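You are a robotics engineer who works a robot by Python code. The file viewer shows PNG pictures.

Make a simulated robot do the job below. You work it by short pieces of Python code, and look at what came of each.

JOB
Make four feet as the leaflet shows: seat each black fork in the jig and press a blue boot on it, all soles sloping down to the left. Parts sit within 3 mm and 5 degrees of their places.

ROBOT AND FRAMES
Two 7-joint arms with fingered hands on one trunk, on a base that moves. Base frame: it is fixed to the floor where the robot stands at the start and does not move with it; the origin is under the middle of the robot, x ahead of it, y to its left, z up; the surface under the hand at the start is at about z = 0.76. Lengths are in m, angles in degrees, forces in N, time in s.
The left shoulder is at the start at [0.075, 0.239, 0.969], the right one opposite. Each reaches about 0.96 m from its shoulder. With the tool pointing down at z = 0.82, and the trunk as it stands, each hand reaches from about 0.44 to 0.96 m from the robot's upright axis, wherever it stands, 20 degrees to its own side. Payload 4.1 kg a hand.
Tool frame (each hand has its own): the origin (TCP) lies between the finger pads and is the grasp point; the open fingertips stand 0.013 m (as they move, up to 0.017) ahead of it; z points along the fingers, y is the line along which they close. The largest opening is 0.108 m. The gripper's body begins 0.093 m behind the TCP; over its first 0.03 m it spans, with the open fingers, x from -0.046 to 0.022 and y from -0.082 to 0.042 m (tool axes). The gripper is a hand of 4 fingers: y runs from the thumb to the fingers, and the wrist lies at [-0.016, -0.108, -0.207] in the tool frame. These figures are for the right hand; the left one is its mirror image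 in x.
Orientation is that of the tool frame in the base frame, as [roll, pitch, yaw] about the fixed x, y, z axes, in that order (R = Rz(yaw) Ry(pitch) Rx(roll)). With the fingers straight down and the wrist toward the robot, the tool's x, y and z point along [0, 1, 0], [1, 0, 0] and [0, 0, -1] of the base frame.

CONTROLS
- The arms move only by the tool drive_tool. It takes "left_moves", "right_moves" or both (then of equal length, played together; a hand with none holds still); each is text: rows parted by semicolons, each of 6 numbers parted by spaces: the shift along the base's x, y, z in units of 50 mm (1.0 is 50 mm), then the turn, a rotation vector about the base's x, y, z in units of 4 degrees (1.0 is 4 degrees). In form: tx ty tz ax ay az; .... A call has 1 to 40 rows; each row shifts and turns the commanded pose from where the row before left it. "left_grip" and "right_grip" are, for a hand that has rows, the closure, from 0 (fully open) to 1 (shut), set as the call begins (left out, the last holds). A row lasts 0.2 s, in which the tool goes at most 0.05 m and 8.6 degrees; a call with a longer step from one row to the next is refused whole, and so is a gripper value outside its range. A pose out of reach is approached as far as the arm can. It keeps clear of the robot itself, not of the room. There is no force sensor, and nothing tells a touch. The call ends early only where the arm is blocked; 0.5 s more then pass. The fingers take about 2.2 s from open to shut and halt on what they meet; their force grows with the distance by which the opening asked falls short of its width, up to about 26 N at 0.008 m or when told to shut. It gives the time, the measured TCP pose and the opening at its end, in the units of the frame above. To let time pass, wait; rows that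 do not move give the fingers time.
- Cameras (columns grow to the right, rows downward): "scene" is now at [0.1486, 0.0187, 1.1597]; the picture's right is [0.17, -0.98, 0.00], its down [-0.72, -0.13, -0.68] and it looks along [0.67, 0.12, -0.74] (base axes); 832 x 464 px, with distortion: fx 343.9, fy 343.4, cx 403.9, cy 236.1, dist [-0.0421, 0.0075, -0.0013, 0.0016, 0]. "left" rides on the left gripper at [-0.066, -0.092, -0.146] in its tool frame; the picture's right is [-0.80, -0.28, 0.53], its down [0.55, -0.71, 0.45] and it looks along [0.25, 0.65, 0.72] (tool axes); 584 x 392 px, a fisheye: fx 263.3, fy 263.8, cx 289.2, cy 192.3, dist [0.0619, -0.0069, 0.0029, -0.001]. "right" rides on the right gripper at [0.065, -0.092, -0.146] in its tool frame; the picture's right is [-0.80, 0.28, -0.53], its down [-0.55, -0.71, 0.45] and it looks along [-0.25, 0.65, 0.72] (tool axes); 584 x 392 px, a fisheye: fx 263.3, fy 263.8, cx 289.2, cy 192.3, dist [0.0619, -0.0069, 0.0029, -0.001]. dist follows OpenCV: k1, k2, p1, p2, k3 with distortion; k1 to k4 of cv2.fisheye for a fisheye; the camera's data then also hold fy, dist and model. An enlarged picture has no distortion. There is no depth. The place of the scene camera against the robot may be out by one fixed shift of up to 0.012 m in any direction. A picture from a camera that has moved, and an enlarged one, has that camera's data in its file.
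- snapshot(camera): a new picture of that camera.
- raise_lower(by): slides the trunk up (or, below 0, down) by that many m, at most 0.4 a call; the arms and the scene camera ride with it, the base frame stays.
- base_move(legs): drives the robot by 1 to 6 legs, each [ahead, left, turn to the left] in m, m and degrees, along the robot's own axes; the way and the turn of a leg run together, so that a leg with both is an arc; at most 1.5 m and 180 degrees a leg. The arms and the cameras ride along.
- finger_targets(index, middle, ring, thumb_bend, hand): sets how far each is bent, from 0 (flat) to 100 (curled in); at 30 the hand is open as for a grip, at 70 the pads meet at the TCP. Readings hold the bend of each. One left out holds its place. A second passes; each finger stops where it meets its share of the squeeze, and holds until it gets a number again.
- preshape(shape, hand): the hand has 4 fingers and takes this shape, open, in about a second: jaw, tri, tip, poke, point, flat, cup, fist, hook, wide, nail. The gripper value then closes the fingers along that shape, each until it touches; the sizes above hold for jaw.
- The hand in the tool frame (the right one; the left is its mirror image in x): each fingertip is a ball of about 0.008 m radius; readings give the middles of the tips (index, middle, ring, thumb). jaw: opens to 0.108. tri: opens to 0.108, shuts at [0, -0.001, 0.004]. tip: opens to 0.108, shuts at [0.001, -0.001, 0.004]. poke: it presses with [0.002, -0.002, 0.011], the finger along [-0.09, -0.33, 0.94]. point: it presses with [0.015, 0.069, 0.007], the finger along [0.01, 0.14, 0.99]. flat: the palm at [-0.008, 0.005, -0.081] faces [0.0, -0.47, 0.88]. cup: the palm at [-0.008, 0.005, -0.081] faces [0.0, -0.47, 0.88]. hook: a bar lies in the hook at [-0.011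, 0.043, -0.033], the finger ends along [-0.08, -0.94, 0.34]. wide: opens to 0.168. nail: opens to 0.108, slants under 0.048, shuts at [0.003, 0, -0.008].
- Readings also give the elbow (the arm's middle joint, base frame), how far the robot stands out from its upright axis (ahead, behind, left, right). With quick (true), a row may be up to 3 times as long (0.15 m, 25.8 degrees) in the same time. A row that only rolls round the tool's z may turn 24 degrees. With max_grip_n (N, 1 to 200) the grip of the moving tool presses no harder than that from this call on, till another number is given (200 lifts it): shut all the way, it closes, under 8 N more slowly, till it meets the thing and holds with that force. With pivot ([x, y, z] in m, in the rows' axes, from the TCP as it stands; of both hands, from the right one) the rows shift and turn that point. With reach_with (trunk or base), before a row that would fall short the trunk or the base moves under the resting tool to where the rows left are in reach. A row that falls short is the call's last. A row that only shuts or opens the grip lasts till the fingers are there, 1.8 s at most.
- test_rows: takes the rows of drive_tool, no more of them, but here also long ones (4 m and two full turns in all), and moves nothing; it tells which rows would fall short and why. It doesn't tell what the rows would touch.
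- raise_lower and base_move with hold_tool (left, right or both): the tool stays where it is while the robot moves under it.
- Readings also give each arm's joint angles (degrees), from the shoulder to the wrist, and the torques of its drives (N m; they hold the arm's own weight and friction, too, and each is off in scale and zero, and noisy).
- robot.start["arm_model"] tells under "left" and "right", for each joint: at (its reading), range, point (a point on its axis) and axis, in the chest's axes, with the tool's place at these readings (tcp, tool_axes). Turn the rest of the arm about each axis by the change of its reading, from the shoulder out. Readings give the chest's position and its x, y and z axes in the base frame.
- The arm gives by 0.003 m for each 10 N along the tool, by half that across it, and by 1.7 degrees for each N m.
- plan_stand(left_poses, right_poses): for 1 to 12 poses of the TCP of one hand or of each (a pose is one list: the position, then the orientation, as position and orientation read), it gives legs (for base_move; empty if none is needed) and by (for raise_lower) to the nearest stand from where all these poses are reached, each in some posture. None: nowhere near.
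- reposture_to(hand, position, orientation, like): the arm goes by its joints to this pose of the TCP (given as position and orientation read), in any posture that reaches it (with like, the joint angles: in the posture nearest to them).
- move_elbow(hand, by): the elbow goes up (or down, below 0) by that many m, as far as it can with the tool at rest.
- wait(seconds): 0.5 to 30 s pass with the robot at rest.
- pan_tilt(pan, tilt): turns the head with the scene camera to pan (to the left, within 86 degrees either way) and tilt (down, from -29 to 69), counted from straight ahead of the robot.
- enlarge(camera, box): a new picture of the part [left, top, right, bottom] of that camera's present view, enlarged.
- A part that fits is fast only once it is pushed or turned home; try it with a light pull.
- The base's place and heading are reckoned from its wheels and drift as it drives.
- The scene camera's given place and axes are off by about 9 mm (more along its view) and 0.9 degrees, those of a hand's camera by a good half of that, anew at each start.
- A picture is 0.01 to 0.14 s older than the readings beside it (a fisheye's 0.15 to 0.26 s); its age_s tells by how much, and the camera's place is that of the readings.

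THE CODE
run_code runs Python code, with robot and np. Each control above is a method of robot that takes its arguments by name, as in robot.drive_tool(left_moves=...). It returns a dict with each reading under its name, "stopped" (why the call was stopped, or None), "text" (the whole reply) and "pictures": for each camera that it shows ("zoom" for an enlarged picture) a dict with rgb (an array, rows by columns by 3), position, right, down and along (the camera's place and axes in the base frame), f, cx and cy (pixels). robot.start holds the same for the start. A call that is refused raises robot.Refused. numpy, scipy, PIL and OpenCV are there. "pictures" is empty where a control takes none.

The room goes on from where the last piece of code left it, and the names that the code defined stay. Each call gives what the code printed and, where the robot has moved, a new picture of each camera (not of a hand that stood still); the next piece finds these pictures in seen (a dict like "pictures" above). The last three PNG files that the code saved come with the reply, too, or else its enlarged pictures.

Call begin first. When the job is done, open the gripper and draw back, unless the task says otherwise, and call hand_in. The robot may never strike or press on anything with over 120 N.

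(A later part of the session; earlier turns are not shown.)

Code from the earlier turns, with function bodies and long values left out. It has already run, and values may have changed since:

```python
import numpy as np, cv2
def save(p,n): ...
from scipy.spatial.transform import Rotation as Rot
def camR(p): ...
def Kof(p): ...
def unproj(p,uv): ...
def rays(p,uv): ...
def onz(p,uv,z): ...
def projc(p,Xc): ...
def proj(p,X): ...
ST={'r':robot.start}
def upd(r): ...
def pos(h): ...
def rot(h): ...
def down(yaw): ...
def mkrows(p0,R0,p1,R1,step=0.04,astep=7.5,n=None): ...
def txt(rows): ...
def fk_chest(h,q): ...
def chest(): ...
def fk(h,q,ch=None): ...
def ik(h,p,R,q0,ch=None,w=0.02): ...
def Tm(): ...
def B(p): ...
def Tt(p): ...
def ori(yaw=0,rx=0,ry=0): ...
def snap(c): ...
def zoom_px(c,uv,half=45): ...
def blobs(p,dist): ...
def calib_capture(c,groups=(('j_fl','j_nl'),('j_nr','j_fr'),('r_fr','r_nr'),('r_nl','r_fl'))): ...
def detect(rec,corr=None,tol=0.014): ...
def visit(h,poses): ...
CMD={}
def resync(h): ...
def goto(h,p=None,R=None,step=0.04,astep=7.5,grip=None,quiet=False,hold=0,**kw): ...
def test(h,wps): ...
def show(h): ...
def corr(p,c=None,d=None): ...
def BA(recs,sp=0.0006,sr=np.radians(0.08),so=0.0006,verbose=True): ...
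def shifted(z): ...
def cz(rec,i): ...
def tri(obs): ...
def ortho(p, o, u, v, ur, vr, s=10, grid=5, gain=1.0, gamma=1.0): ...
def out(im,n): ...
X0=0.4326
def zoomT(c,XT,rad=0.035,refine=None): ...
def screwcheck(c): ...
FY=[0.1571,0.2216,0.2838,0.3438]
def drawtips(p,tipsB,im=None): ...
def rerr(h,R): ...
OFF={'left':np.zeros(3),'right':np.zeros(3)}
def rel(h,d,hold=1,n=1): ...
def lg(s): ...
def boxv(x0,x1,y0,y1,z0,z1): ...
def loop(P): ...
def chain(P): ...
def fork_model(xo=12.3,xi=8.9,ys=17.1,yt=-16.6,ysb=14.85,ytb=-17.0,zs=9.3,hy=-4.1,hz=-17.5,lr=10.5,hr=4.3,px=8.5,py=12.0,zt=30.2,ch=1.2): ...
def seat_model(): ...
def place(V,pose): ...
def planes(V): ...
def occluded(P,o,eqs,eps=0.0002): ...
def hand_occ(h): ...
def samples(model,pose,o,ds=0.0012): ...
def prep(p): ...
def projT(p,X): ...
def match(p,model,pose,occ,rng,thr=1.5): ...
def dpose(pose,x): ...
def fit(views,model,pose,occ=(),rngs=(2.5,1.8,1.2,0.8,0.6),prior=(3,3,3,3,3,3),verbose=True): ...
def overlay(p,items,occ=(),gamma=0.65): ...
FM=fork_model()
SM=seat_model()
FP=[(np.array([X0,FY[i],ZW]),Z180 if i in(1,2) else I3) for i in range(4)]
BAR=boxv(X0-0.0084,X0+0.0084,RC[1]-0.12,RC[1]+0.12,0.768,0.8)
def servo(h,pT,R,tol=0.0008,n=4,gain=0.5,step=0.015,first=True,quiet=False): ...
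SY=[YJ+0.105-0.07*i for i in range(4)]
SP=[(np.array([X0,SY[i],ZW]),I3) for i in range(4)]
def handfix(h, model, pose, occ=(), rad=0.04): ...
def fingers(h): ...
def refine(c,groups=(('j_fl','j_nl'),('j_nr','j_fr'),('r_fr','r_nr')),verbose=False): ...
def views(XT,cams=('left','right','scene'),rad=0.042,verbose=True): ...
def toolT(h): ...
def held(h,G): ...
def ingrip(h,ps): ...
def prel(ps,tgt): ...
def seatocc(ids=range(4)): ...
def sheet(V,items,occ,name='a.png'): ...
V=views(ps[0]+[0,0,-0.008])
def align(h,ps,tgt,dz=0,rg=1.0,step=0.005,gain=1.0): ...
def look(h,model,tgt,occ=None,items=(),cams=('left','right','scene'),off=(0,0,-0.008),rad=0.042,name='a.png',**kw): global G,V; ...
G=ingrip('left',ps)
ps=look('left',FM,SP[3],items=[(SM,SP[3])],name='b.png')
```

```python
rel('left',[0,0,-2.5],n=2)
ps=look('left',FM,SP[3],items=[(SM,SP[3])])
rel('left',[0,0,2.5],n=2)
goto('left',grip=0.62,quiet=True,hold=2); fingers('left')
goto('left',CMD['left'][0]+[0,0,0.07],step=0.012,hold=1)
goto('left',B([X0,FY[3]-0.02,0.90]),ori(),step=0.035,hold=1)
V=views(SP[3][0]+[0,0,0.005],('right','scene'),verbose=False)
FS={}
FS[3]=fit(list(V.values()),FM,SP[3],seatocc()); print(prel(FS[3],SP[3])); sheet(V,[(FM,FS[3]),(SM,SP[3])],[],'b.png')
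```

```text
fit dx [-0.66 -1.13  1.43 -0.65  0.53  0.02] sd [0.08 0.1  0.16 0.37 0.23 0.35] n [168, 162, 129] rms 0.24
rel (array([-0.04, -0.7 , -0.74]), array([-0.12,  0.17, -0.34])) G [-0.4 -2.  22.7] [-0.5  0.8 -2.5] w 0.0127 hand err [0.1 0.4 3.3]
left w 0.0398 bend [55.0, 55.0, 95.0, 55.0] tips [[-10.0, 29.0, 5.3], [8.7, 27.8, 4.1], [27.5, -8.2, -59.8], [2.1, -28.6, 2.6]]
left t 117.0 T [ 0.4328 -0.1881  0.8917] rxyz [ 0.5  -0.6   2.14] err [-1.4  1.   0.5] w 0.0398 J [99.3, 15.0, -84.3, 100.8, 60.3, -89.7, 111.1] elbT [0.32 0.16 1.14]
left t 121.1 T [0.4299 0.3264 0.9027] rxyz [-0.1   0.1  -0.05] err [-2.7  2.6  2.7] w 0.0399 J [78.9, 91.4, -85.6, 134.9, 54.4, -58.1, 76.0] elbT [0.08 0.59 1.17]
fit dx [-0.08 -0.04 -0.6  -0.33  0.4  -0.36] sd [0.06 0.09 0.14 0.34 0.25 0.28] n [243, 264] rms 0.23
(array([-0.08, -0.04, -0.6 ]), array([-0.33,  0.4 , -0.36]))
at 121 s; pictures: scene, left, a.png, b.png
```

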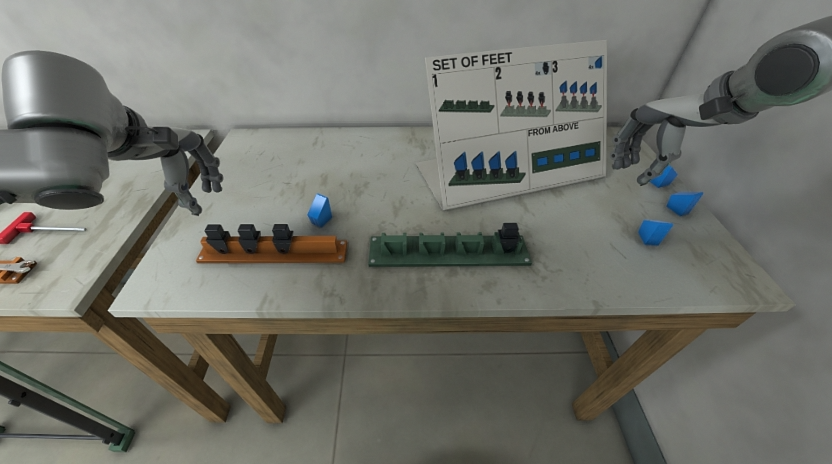

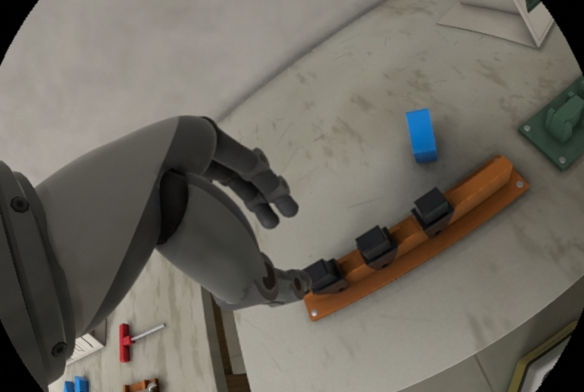

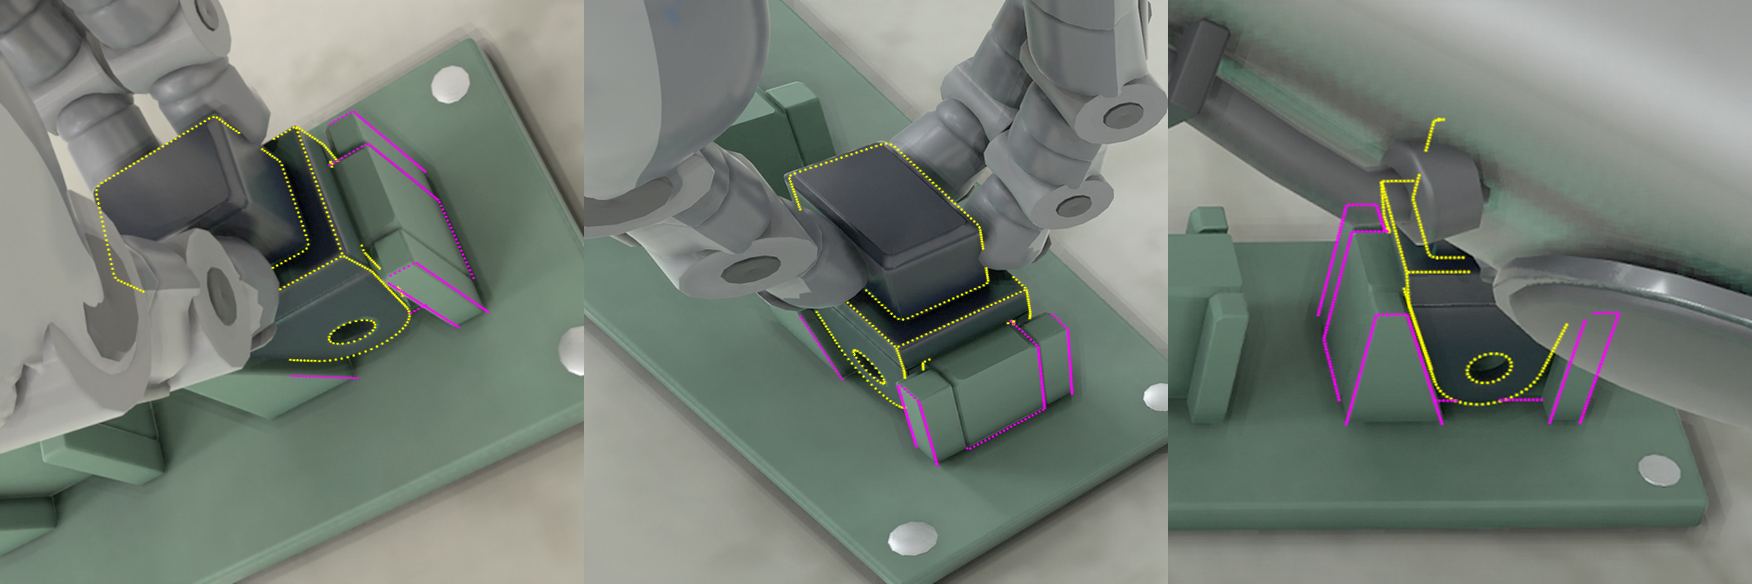

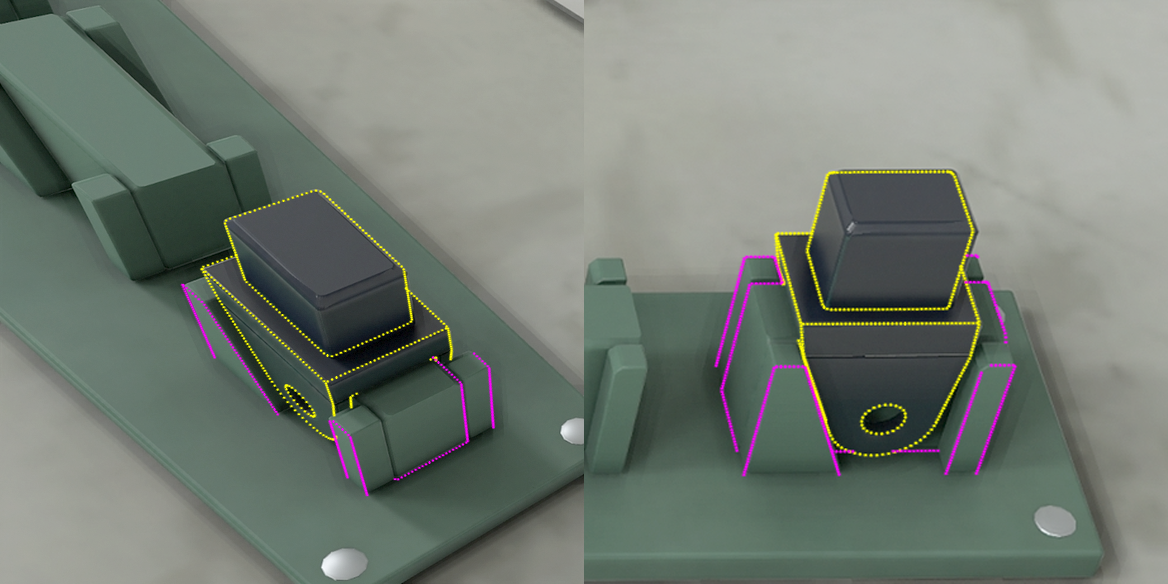

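```python
def approach_fork(i,yaw):
    R=ori(yaw); s=1 if yaw==0 else -1
    p=np.array([FP[i][0][0]+s*0.0003,FP[i][0][1]-s*0.0003,0.824])
    servo('left',p+[0,0,0.03],R,tol=0.0012,n=2); 
    servo('left',p,R,step=0.008)
    z,ph,ps=handfix('left',FM,FP[i],[BAR]); print('hand rel fork',((ph-FP[i][0])*1000).round(1))
    out(overlay(z,[(FM,ps)],[BAR]+hand_occ('left')),'a.png')
def grab_fork(i):
    global G
    G=ingrip('left',FP[i])
    goto('left',grip=0.76,quiet=True); goto('left',grip=1.0,max_grip_n=15,quiet=True,hold=2); fingers('left')
    goto('left',CMD['left'][0]+[0,0,0.05],step=0.006,hold=1); fingers('left')
approach_fork(3,0)
```

```text
left at [0.432  0.3436 0.8532] err [-0.5  0.5 -0.8] [-0.1   0.2  -0.05] off [ 2.3  0.1 -1.7] w 0.0399 J [72.0, 90.6, -87.2, 132.5, 46.2, -53.5, 77.9]
left at [0.4325 0.3416 0.8253] err [-0.  -1.5  1.3] [ 0.2  -0.1   0.15] off [ 2.  -0.1 -2.7] w 0.0399 J [68.4, 88.4, -88.7, 131.1, 39.6, -52.5, 81.6]
fit dx [-0.41 -0.51  1.93  0.22 -0.01 -1.07] sd [0.39 0.28 0.71 0.49 0.17 0.56] n [260] rms 0.24
hand rel fork [ 0.7 -1.3 22.6]
at 126 s; pictures: scene, left, a.png
```

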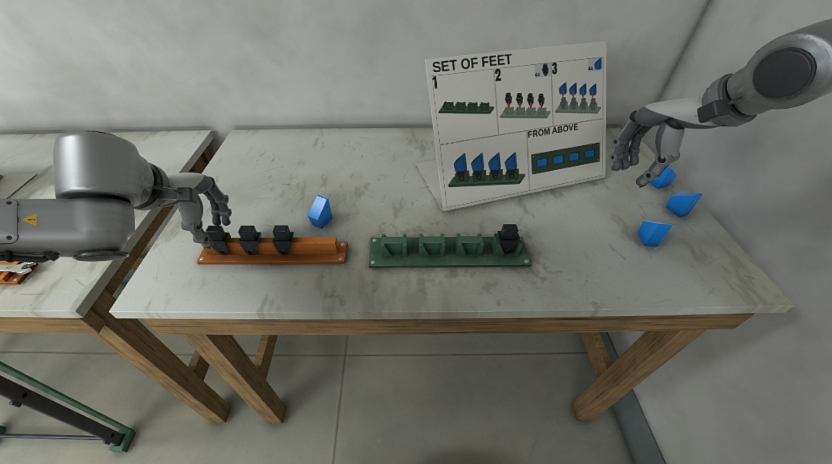

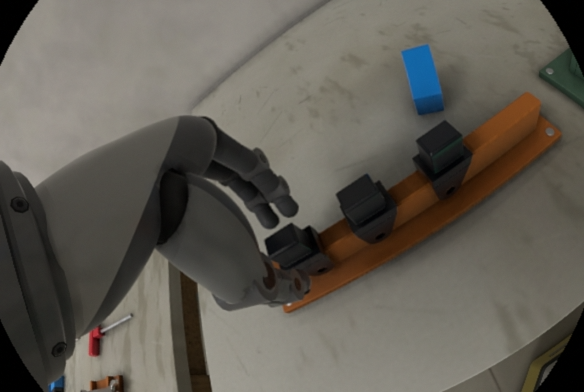

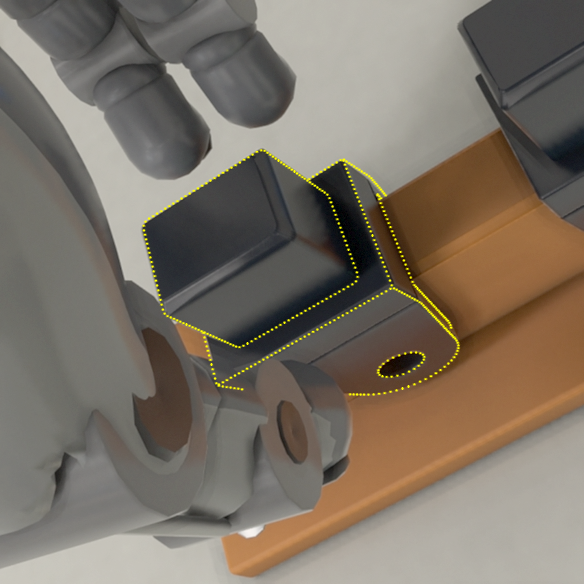

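```python
rel('left',[0,0.9,0]); grab_fork(3)
def carry(k,via=None):
    p=Tt(CMD['left'][0]); goto('left',B([p[0],p[1],0.905]),step=0.02,quiet=True)
    goto('left',B([X0,SY[k],0.905]),ori(),step=0.03,astep=6,hold=1,quiet=True)
    OFF['left']=B([0.001,0,-0.002])
    servo('left',[X0,SY[k],0.862],ori(),tol=0.002,n=2); fingers('left')
    return look('left',FM,SP[k],items=[(SM,SP[k])],occ=seatocc()+[place(c,ps) for ps in FS.values() for c in FM['C']],name='b.png')
ps=carry(2)
```

```text
left w 0.0136 bend [66.0, 67.0, 99.0, 64.0] tips [[-9.5, 13.4, 3.7], [9.8, 13.1, 3.8], [27.0, -7.2, -65.8], [0.1, -15.3, 3.7]]
left t 132.0 T [0.4329 0.3441 0.875 ] rxyz [ 0.2  -0.1   0.15] err [-1.6  0.1  3.7] w 0.0135 J [73.7, 91.3, -85.9, 133.0, 49.2, -55.0, 76.6] elbT [0.08 0.59 1.16]
left w 0.0135 bend [66.0, 66.0, 100.0, 64.0] tips [[-9.5, 13.4, 3.7], [7.9, 13.4, 3.4], [28.2, -3.6, -70.7], [0.1, -14.9, 2.0]]
left at [ 0.4311 -0.1181  0.862 ] err [-1.5  0.2  0. ] [-0.    0.    0.15] off [ 2.4  0.  -2.2] w 0.0135 J [92.8, 24.5, -86.0, 112.1, 54.1, -88.5, 111.2]
left w 0.0135 bend [66.0, 67.0, 100.0, 63.0] tips [[-9.5, 13.4, 3.7], [10.0, 11.9, 4.3], [28.2, -3.6, -70.7], [0.1, -14.9, 2.0]]
fit dx [ 0.4   0.35  1.47 -0.07  2.55  0.84] sd [0.09 0.1  0.22 0.34 0.23 0.29] n [217, 240, 61] rms 0.25
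rel (array([-2.89, -0.08, 37.72]), array([-0.41,  2.59,  0.87])) G [-0.3 -1.4 24.3] [-0.4  2.6  0.7] w 0.0135 hand err [-3.9  0.2  2.2]
at 140 s; pictures: scene, left, b.png
```

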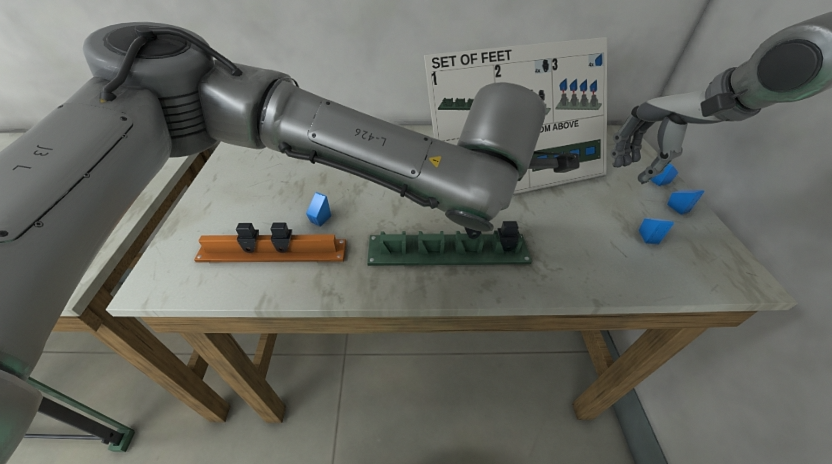

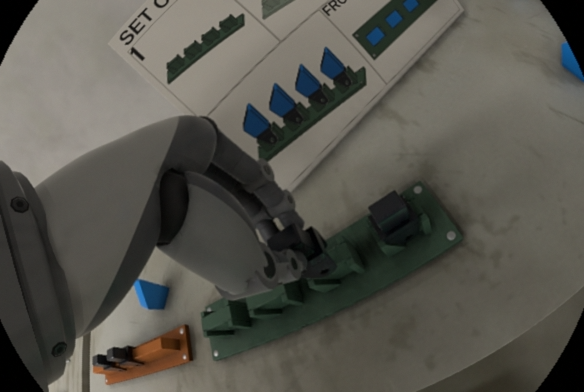

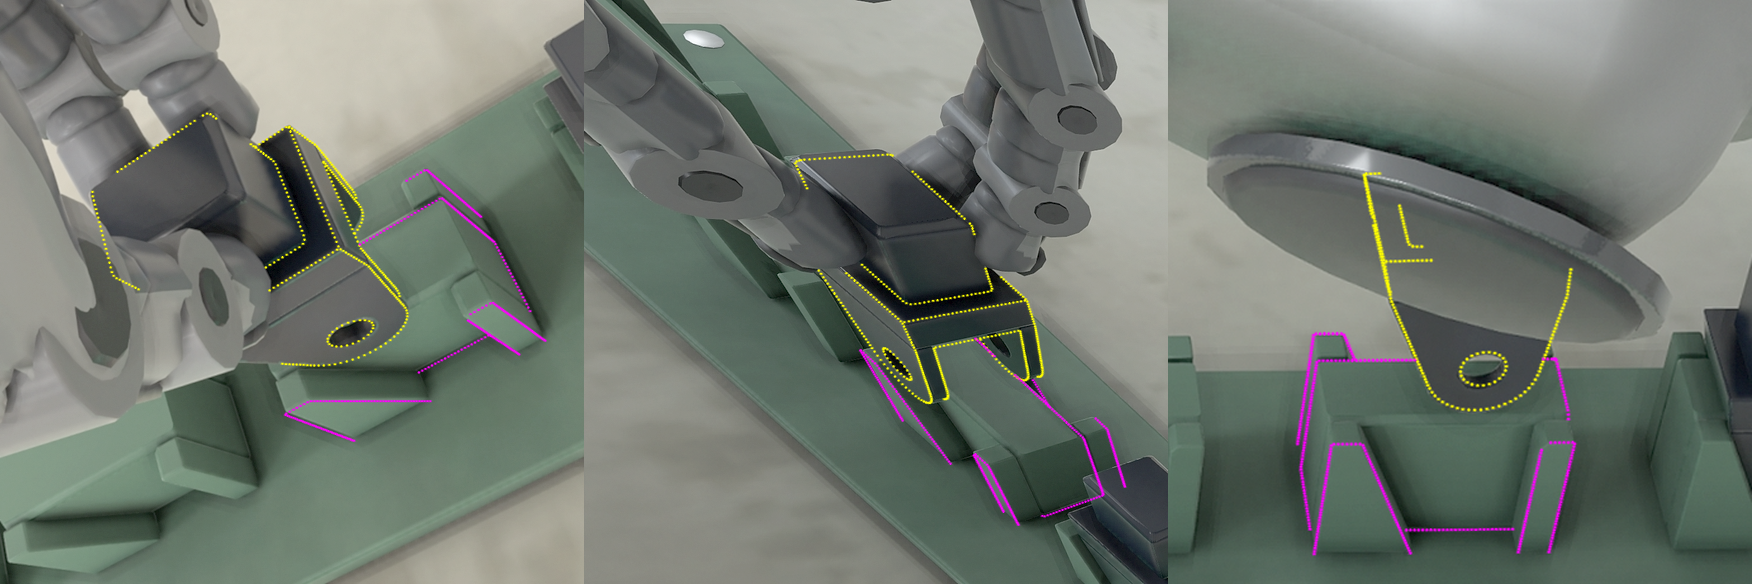

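```python
def lookF(k,name='a.png'):
    return look('left',FM,SP[k],items=[(SM,SP[k])],occ=seatocc()+[place(c,ps) for ps in FS.values() for c in FM['C']],name=name,verbose=False,cams=CAMS)
CAMS=('left','right','scene')
def tiperr(ps,k): return (place(np.array([[0,-0.004,-0.027]]),ps)[0]-SP[k][0]-[0,-0.004,0])*1000
def hover(ps,k):
    for it in range(4):
        align('left',ps,SP[k],dz=0.031,rg=0.8,gain=1.0 if it==0 else 0.6); ps=lookF(k); e=tiperr(ps,k); print('tip',e.round(1))
        if abs(e[0])<0.7 and abs(e[1])<1.5 and np.abs(prel(ps,SP[k])[1]).max()<2.3: return ps,True
    return ps,False
ps,ok=hover(ps,2); print(ok)
if ok:
    align('left',ps,SP[2],dz=0.017,rg=0.6,step=0.003,gain=0.5); ps=lookF(2,'b.png')
```

```text
rel (array([ 0.76,  0.15, 31.44]), array([-0.27,  0.35, -0.49])) G [-1.  -1.8 24.2] [-0.5  2.4  0.4] w 0.0136 hand err [-2.8  1.1  2.5]
tip [0.6 0.  4.5]
True
rel (array([-0.67,  0.4 , 17.13]), array([-0.34, -1.21, -0.07])) G [-0.1 -0.9 24.2] [-0.9  0.9  0.4] w 0.0135 hand err [-4.6  0.5  2.6]
at 143 s; pictures: scene, left, a.png, b.png
```

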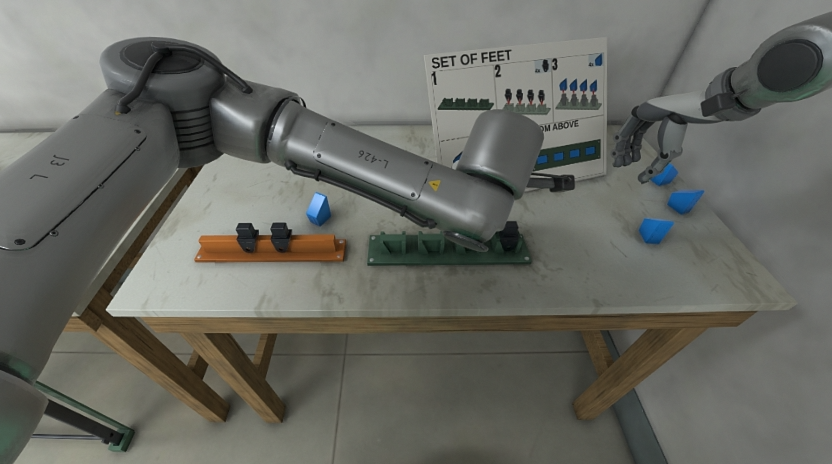

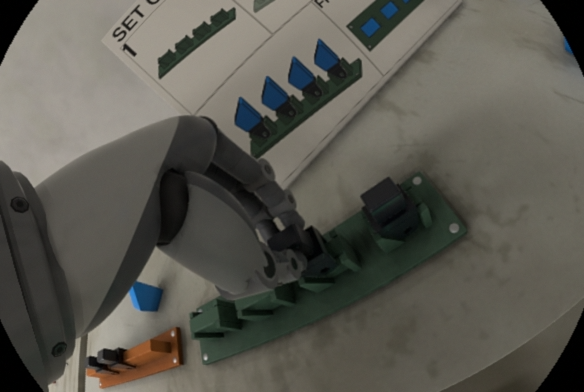

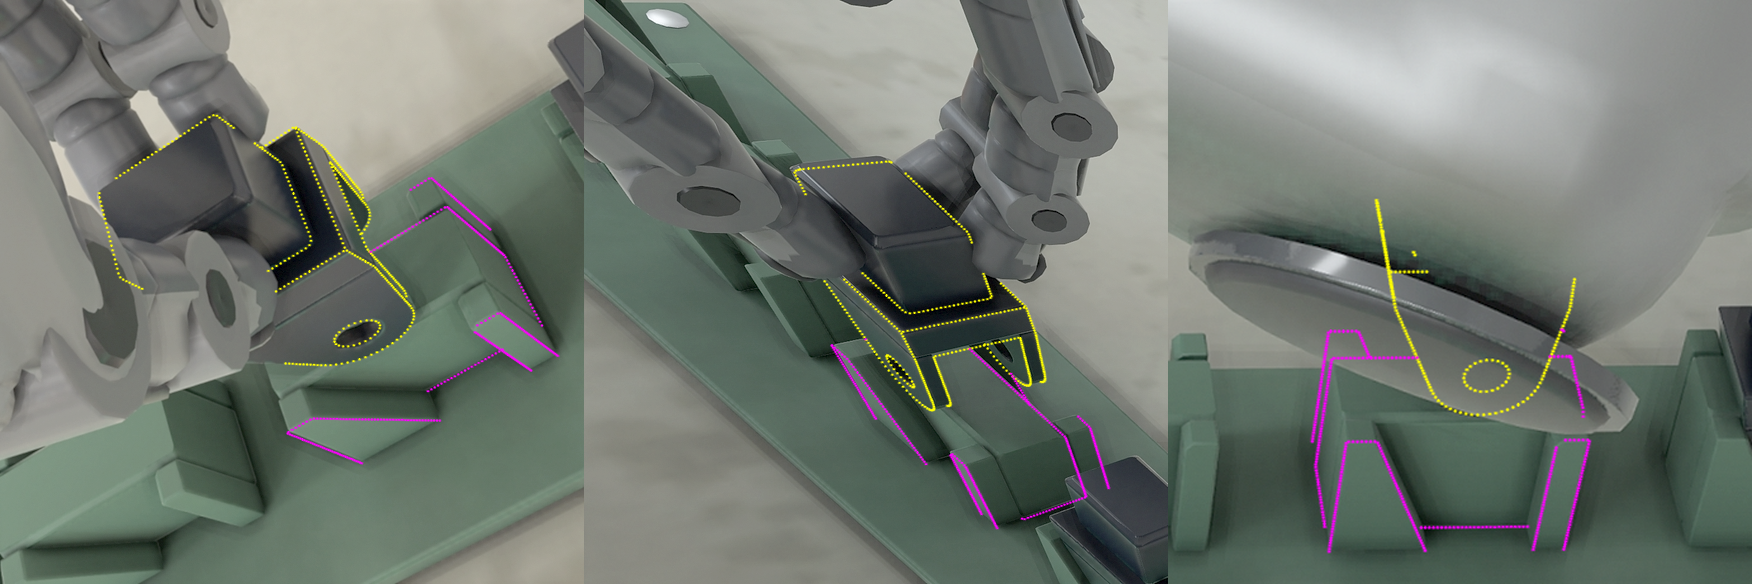

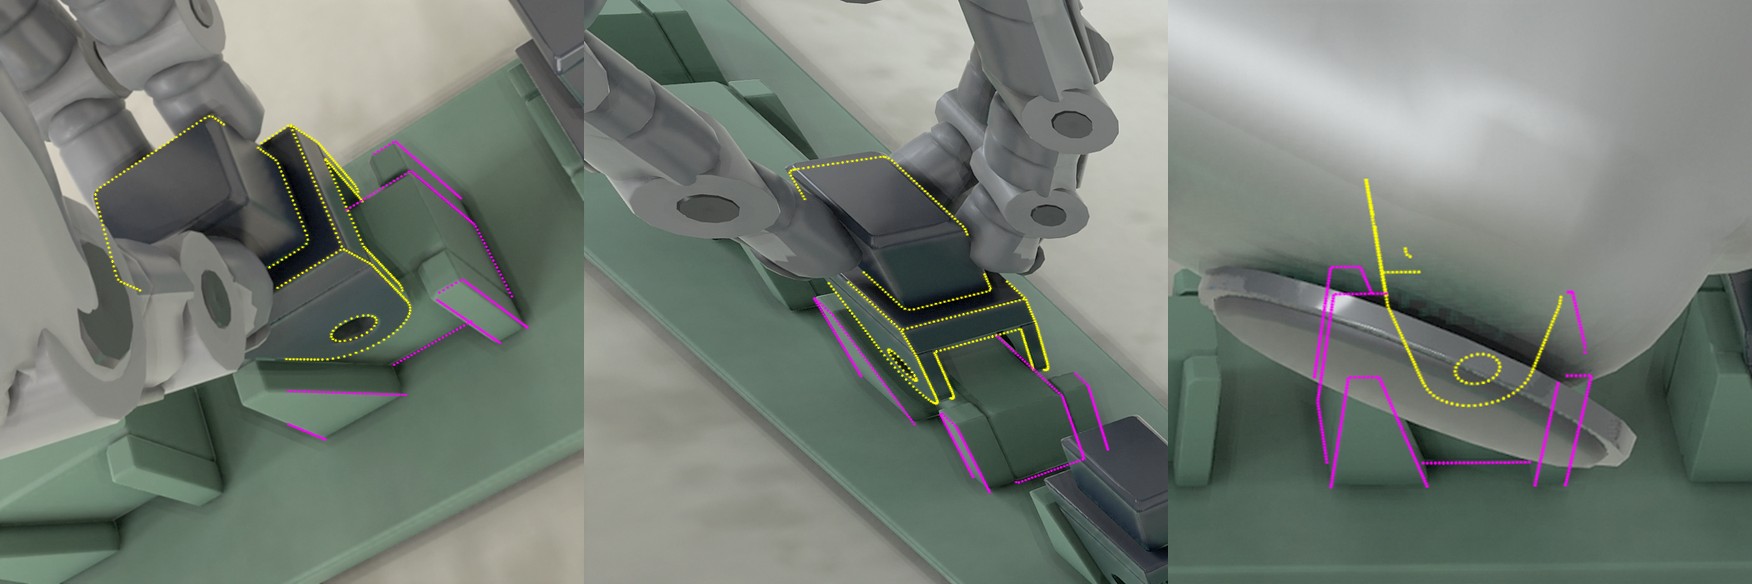

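```python
CAMS=('left','right')
def seat_fork(ps,k):
    align('left',ps,SP[k],dz=0.004,rg=0.5,step=0.004,gain=0.5); ps=lookF(k)
    align('left',ps,SP[k],dz=-0.0035,rg=0.5,step=0.002,gain=0.5); ps=lookF(k)
    e,a=prel(ps,SP[k])
    if e[2]>-0.2:
        rel('left',[0,0,-2],n=2); ps=lookF(k); e,a=prel(ps,SP[k])
    if e[2]<-0.1 and np.abs(e[:2]).max()<1.3 and np.abs(a).max()<2.5:
        rel('left',[0,0,1.5],n=1)
        goto('left',grip=0.62,quiet=True,hold=2); fingers('left')
        goto('left',CMD['left'][0]+[0,0,0.08],step=0.012,hold=1,quiet=True); return True
    return False
def checkF(k,cams=('right','scene')):
    V=views(SP[k][0]+[0,0,0.005],cams,verbose=False)
    FS[k]=fit(list(V.values()),FM,SP[k],seatocc()+[place(c,ps) for j,ps in FS.items() if j!=k for c in FM['C']]); print(prel(FS[k],SP[k])); sheet(V,[(FM,FS[k]),(SM,SP[k])],[],'b.png')
ok=seat_fork(ps,2); print(ok)
if ok:
    goto('left',B([X0,FY[1],0.91]),ori(),step=0.035,hold=1); checkF(2)
```

```text
rel (array([ 0.53, -0.14,  4.93]), array([-0.57,  0.56, -0.19])) G [ 0.3 -1.2 23.9] [-1.2  2.   0.5] w 0.0135 hand err [-3.4 -0.3  3.3]
rel (array([-0.36, -1.91, -0.37]), array([-0.5 ,  0.03, -0.12])) G [-1.9 -2.4 22.1] [-1.5  2.1  0.5] w 0.0139 hand err [-2.9  0.1  4.6]
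False
at 146 s; pictures: scene, left, a.png
```

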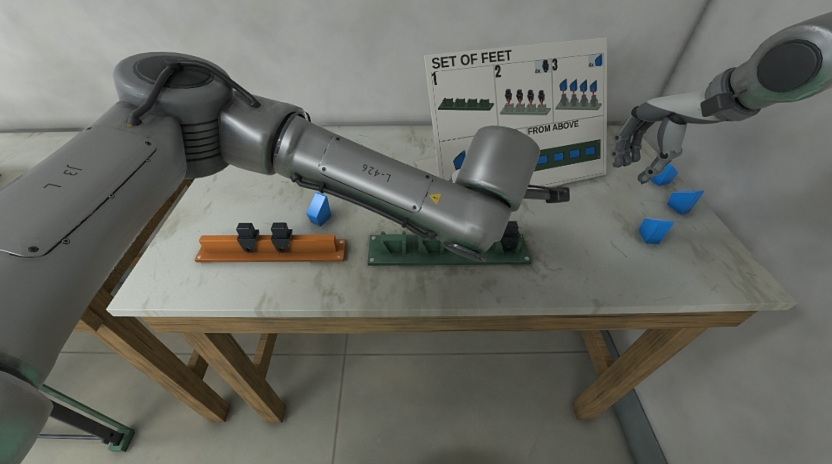

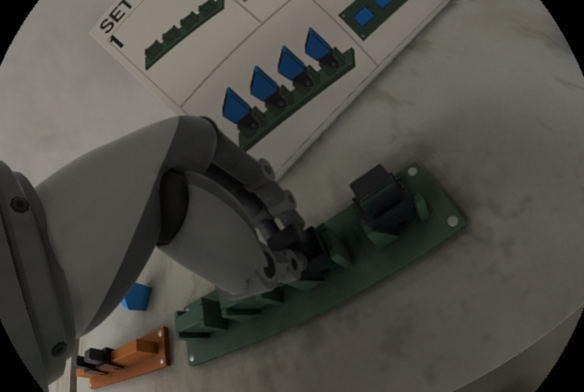

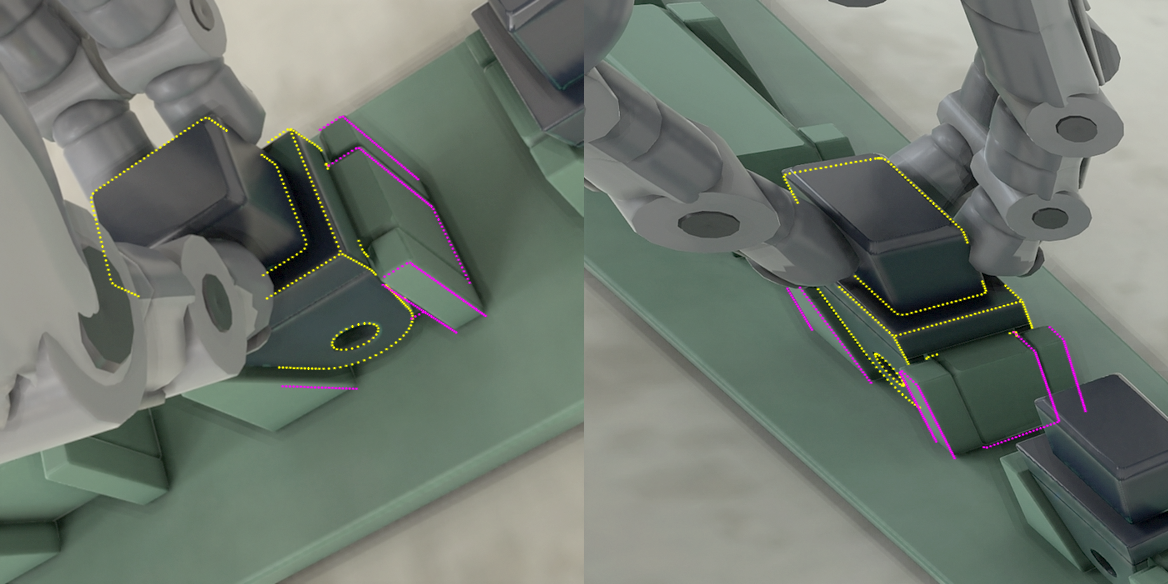

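```python
rel('left',[0,1.5,1.5],n=2); rel('left',[0,0,-2],n=2); ps=lookF(2)
e,a=prel(ps,SP[2])
if e[2]<0.1 and np.abs(e[:2]).max()<1.6:
    rel('left',[0,0,2],n=1)
    goto('left',grip=0.62,quiet=True,hold=2); fingers('left')
    goto('left',CMD['left'][0]+[0,0,0.08],step=0.012,hold=1,quiet=True)
    goto('left',B([X0,FY[1],0.91]),ori(),step=0.035,hold=1); checkF(2)
```

```text
rel (array([-0.36, -0.79,  0.  ]), array([ 0.62,  0.04, -0.12])) G [-1.3 -1.5 22.5] [-0.4  2.1  0.5] w 0.0144 hand err [-3.8 -0.9  5.9]
left w 0.0413 bend [55.0, 55.0, 95.0, 54.0] tips [[-9.2, 27.6, 4.2], [9.0, 27.9, 3.7], [26.6, -7.7, -60.5], [1.4, -29.0, 3.3]]
left t 155.5 T [0.4318 0.2208 0.9115] rxyz [-0.2   0.    0.05] err [-0.8 -0.8  1.5] w 0.0413 J [82.1, 77.2, -82.4, 137.3, 53.3, -71.6, 88.2] elbT [0.17 0.54 1.16]
fit dx [ 0.23 -0.18 -0.68 -0.37  0.69 -0.02] sd [0.06 0.09 0.15 0.37 0.25 0.27] n [231, 251] rms 0.23
(array([ 0.23, -0.18, -0.68]), array([-0.37,  0.69, -0.02]))
at 155 s; pictures: scene, left, a.png, b.png
```

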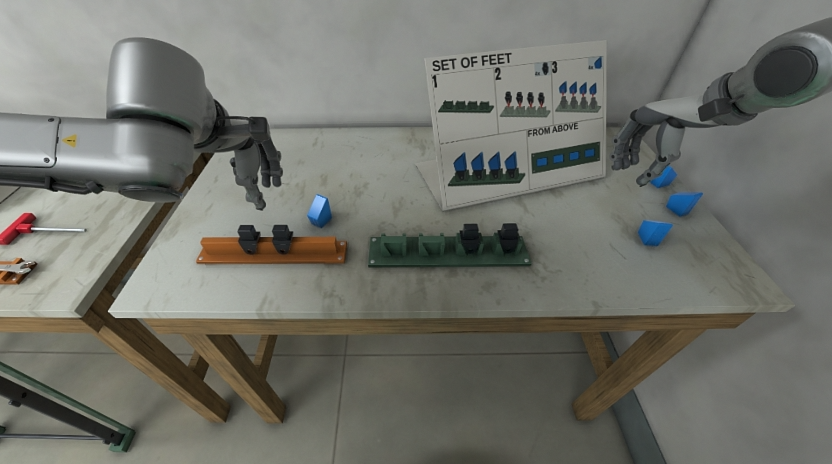

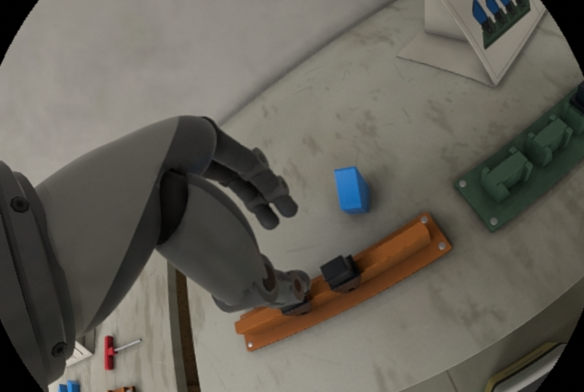

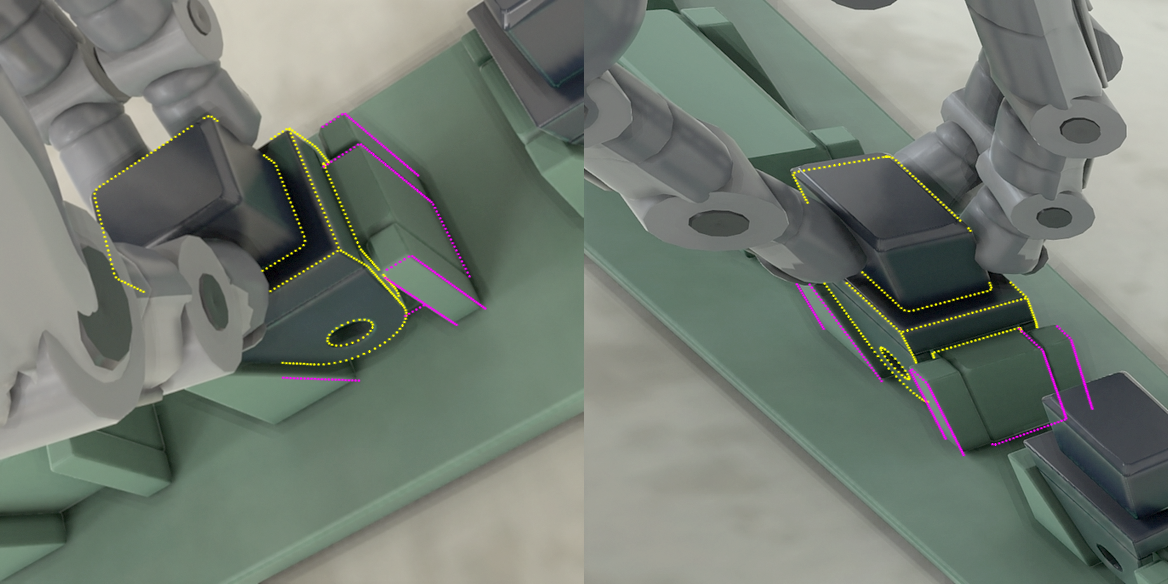

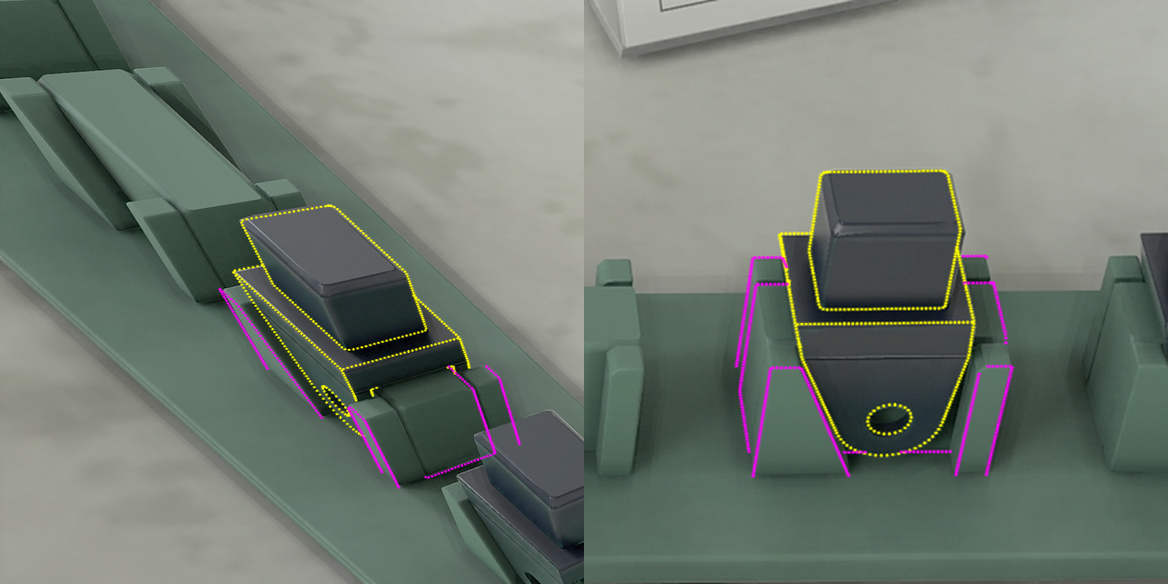

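```python
print(test('right',[(B([0.49,-0.28,0.93]),ori(22))])[:100])
goto('right',B([0.49,-0.28,0.93]),ori(22),step=0.03)
def turn(h,pT,y0,y1,astep=6):
    n=int(np.ceil(abs(y1-y0)/60)); p0=Tt(CMD[h][0])
    for j in range(1,n+1):
        r=goto(h,B(p0+(np.asarray(pT)-p0)*j/n),ori(y0+(y1-y0)*j/n),astep=astep,step=0.03,quiet=True)
        if r.get('stopped'): break
    show(h)
print(test('left',[(B([X0,FY[1],0.91]),ori(-y)) for y in (45,90,135,180)]+[(B([X0,FY[1],0.824]),ori(180))])[:200])
turn('left',[X0,FY[1],0.91],0,-180)
```

```text
every row is in reach
right fingertips at the last pose, as now bent (base frame): [[0.559, -0.121, 
right t 156.6 T [ 0.4881 -0.2818  0.9338] rxyz [-0.1   0.1  21.95] err [-1.9 -1.8  3.8] w 0.0336 J [75.5, 78.8, -67.0, 98.2, -91.4, 55.1, -163.4] elbT [ 0.14 -0.55  1.15]
every row is in reach
left fingertips at the last pose, as now bent (base frame): [[0.326, 0.329, 0.823], [0.331, 0.311, 0.823], [0.371, 0.304, 0.887], [0.384, 0.333, 0.824]]
left t 164.8 T [0.4279 0.2216 0.9115] rxyz [  0.    -0.3  179.95] err [-4.7  0.   1.5] w 0.0413 J [89.7, 54.0, -77.2, 89.8, 131.4, -109.4, -120.3] elbT [0.27 0.43 1.16]
at 165 s; pictures: scene, right, left
```

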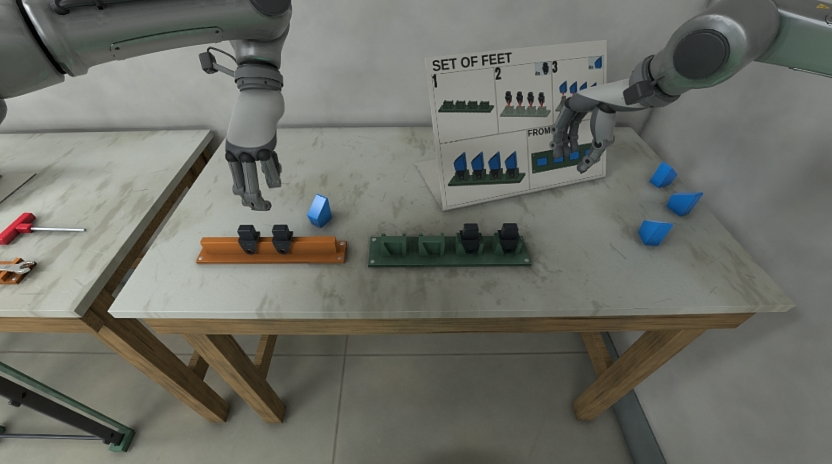

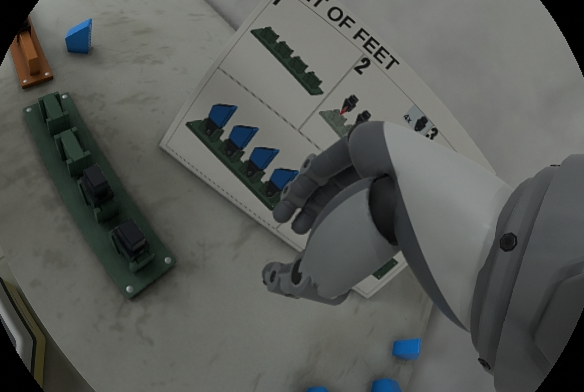

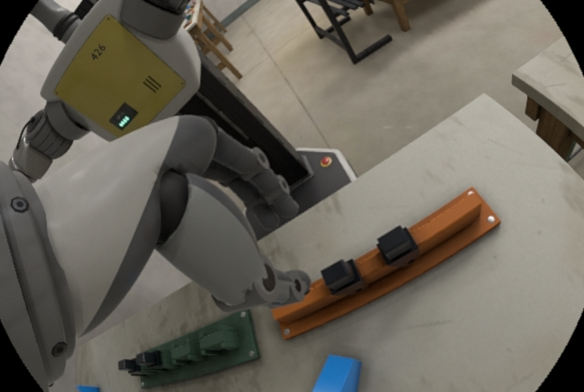

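```python
e=refine('left',groups=(('j_fl','j_nl'),('r_fr','r_nr'),('r_nl','r_fl')),verbose=True)
OFF['left']=B([0.004,0,-0.002])
approach_fork(1,180)
zs=zoomT('scene',FP[1][0]+[0,0,0.02],rad=0.045,refine=refine('scene')); out(drawtips(zs,pos('left')+rot('left').apply(np.array(ST['r']['left_fingertips'])),overlay(zs,[(FM,FP[1])],[BAR])),'b.png')
```

```text
left ['j_fl', 'j_nl', 'r_fr', 'r_fl'] [-0.12 -0.14 -0.63] [-0.2 -0.3 -0.2] res 1.6
left at [0.4318 0.2215 0.8547] err [-0.2 -0.1  0.7] [ 0.1   0.1  -0.05] off [ 1.9  0.2 -2.4] w 0.0413 J [88.7, 52.5, -83.8, 90.1, 129.0, -102.8, -123.8]
left at [0.4319 0.2203 0.8236] err [-0.1 -1.2 -0.4] [ 0.1   0.1  -0.05] off [ 2.8 -1.5 -3.8] w 0.0413 J [85.8, 51.2, -83.9, 89.8, 126.4, -100.9, -124.3]
fit dx [ 0.81 -2.34  0.17  0.08  0.    0.02] sd [0.29 0.19 0.51 0.38 0.17 0.2 ] n [250] rms 0.19
hand rel fork [-1.3  1.4 23.4]
at 171 s; pictures: scene, left, a.png, b.png
```

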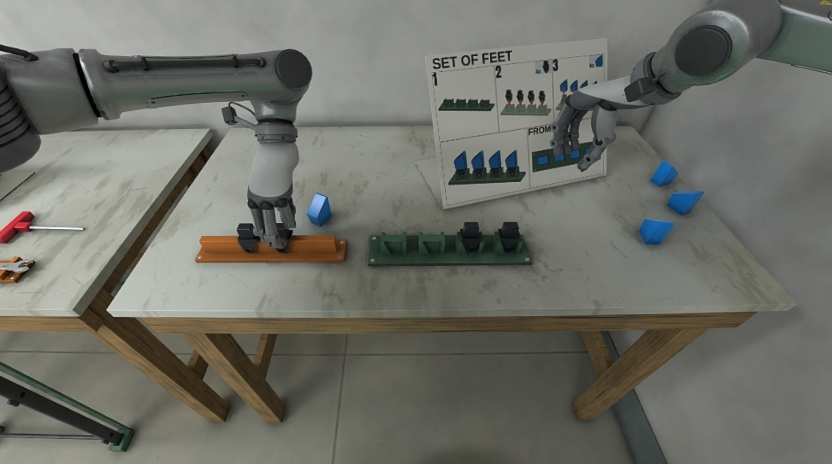

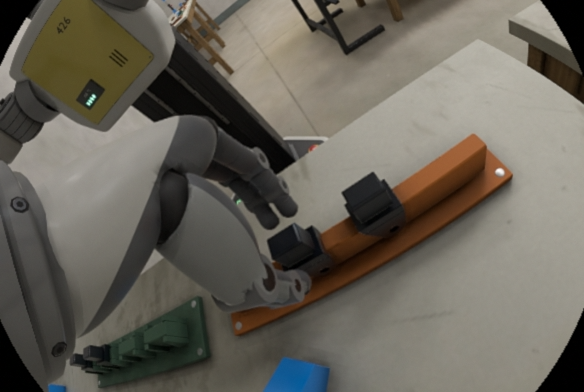

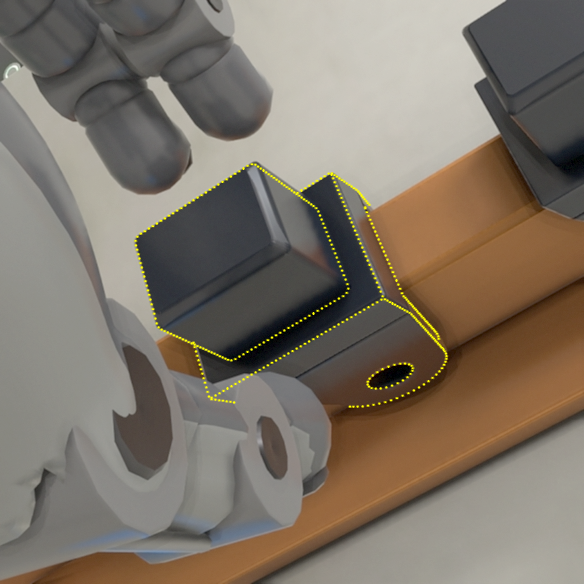

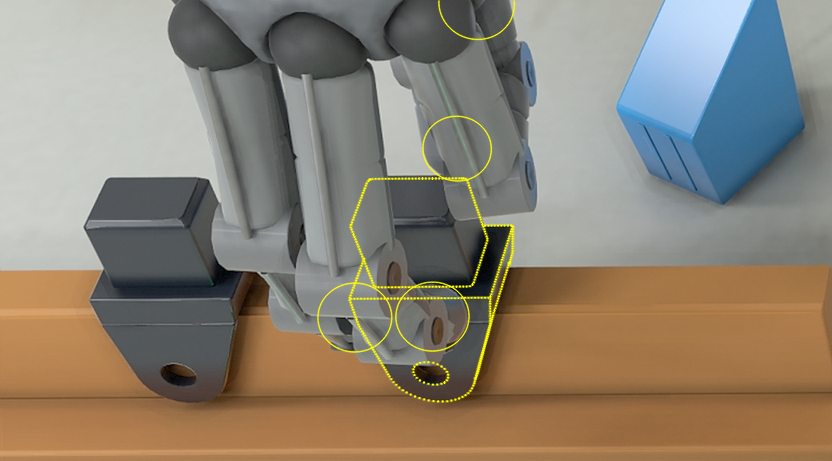

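```python
rel('left',[0.6,-0.9,0]); 
grab_fork(1); G=(np.array([0.0,-0.0007,0.0238]),down(0).inv())
p=Tt(CMD['left'][0]); goto('left',B([p[0],p[1],0.91]),step=0.02,quiet=True)
turn('left',[X0,0.17,0.91],-180,0)
ps=carry(1)
```

```text
left w 0.0122 bend [66.0, 66.0, 100.0, 65.0] tips [[-8.8, 12.9, 4.6], [8.6, 13.0, 3.6], [27.1, -6.0, -69.3], [0.2, -14.4, 3.4]]
left t 177.4 T [0.4336 0.2176 0.8749] rxyz [ -0.1   -0.1  179.95] err [-1.9 -1.5  4.7] w 0.0121 J [88.6, 52.5, -81.6, 89.8, 129.2, -104.5, -122.6] elbT [0.28 0.42 1.15]
left w 0.0121 bend [66.0, 66.0, 100.0, 65.0] tips [[-8.8, 12.9, 4.6], [8.6, 13.0, 3.6], [27.4, -4.8, -70.8], [0.2, -14.4, 3.4]]
left t 186.2 T [0.429  0.1701 0.9128] rxyz [-0.2   0.1   0.15] err [-3.6  0.1  2.8] w 0.0122 J [104.2, 69.8, -108.3, 137.4, 51.1, -63.9, 103.2] elbT [0.2  0.49 1.24]
left at [ 0.4317 -0.0478  0.8628] err [-0.9  0.5  0.8] [-0.1  -0.    0.05] off [ 3.  -0.4 -3.8] w 0.0126 J [105.2, 34.8, -103.2, 121.6, 56.2, -72.7, 119.9]
left w 0.0126 bend [67.0, 66.0, 100.0, 64.0] tips [[-10.7, 12.3, 3.9], [8.6, 13.0, 3.6], [27.4, -4.8, -70.8], [0.2, -14.4, 3.4]]
fit dx [-1.35 -2.53  2.3  -0.87  0.33 -1.47] sd [0.06 0.08 0.18 0.3  0.17 0.24] n [228, 248, 68] rms 0.19
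rel (array([-3. , -2.1, 41.3]), array([-0.97,  0.34, -1.42])) G [-2.5 -2.1 21.5] [-0.9  0.3 -1.5] w 0.0126 hand err [-3.9  0.9  4.6]
at 192 s; pictures: scene, left, b.png
```

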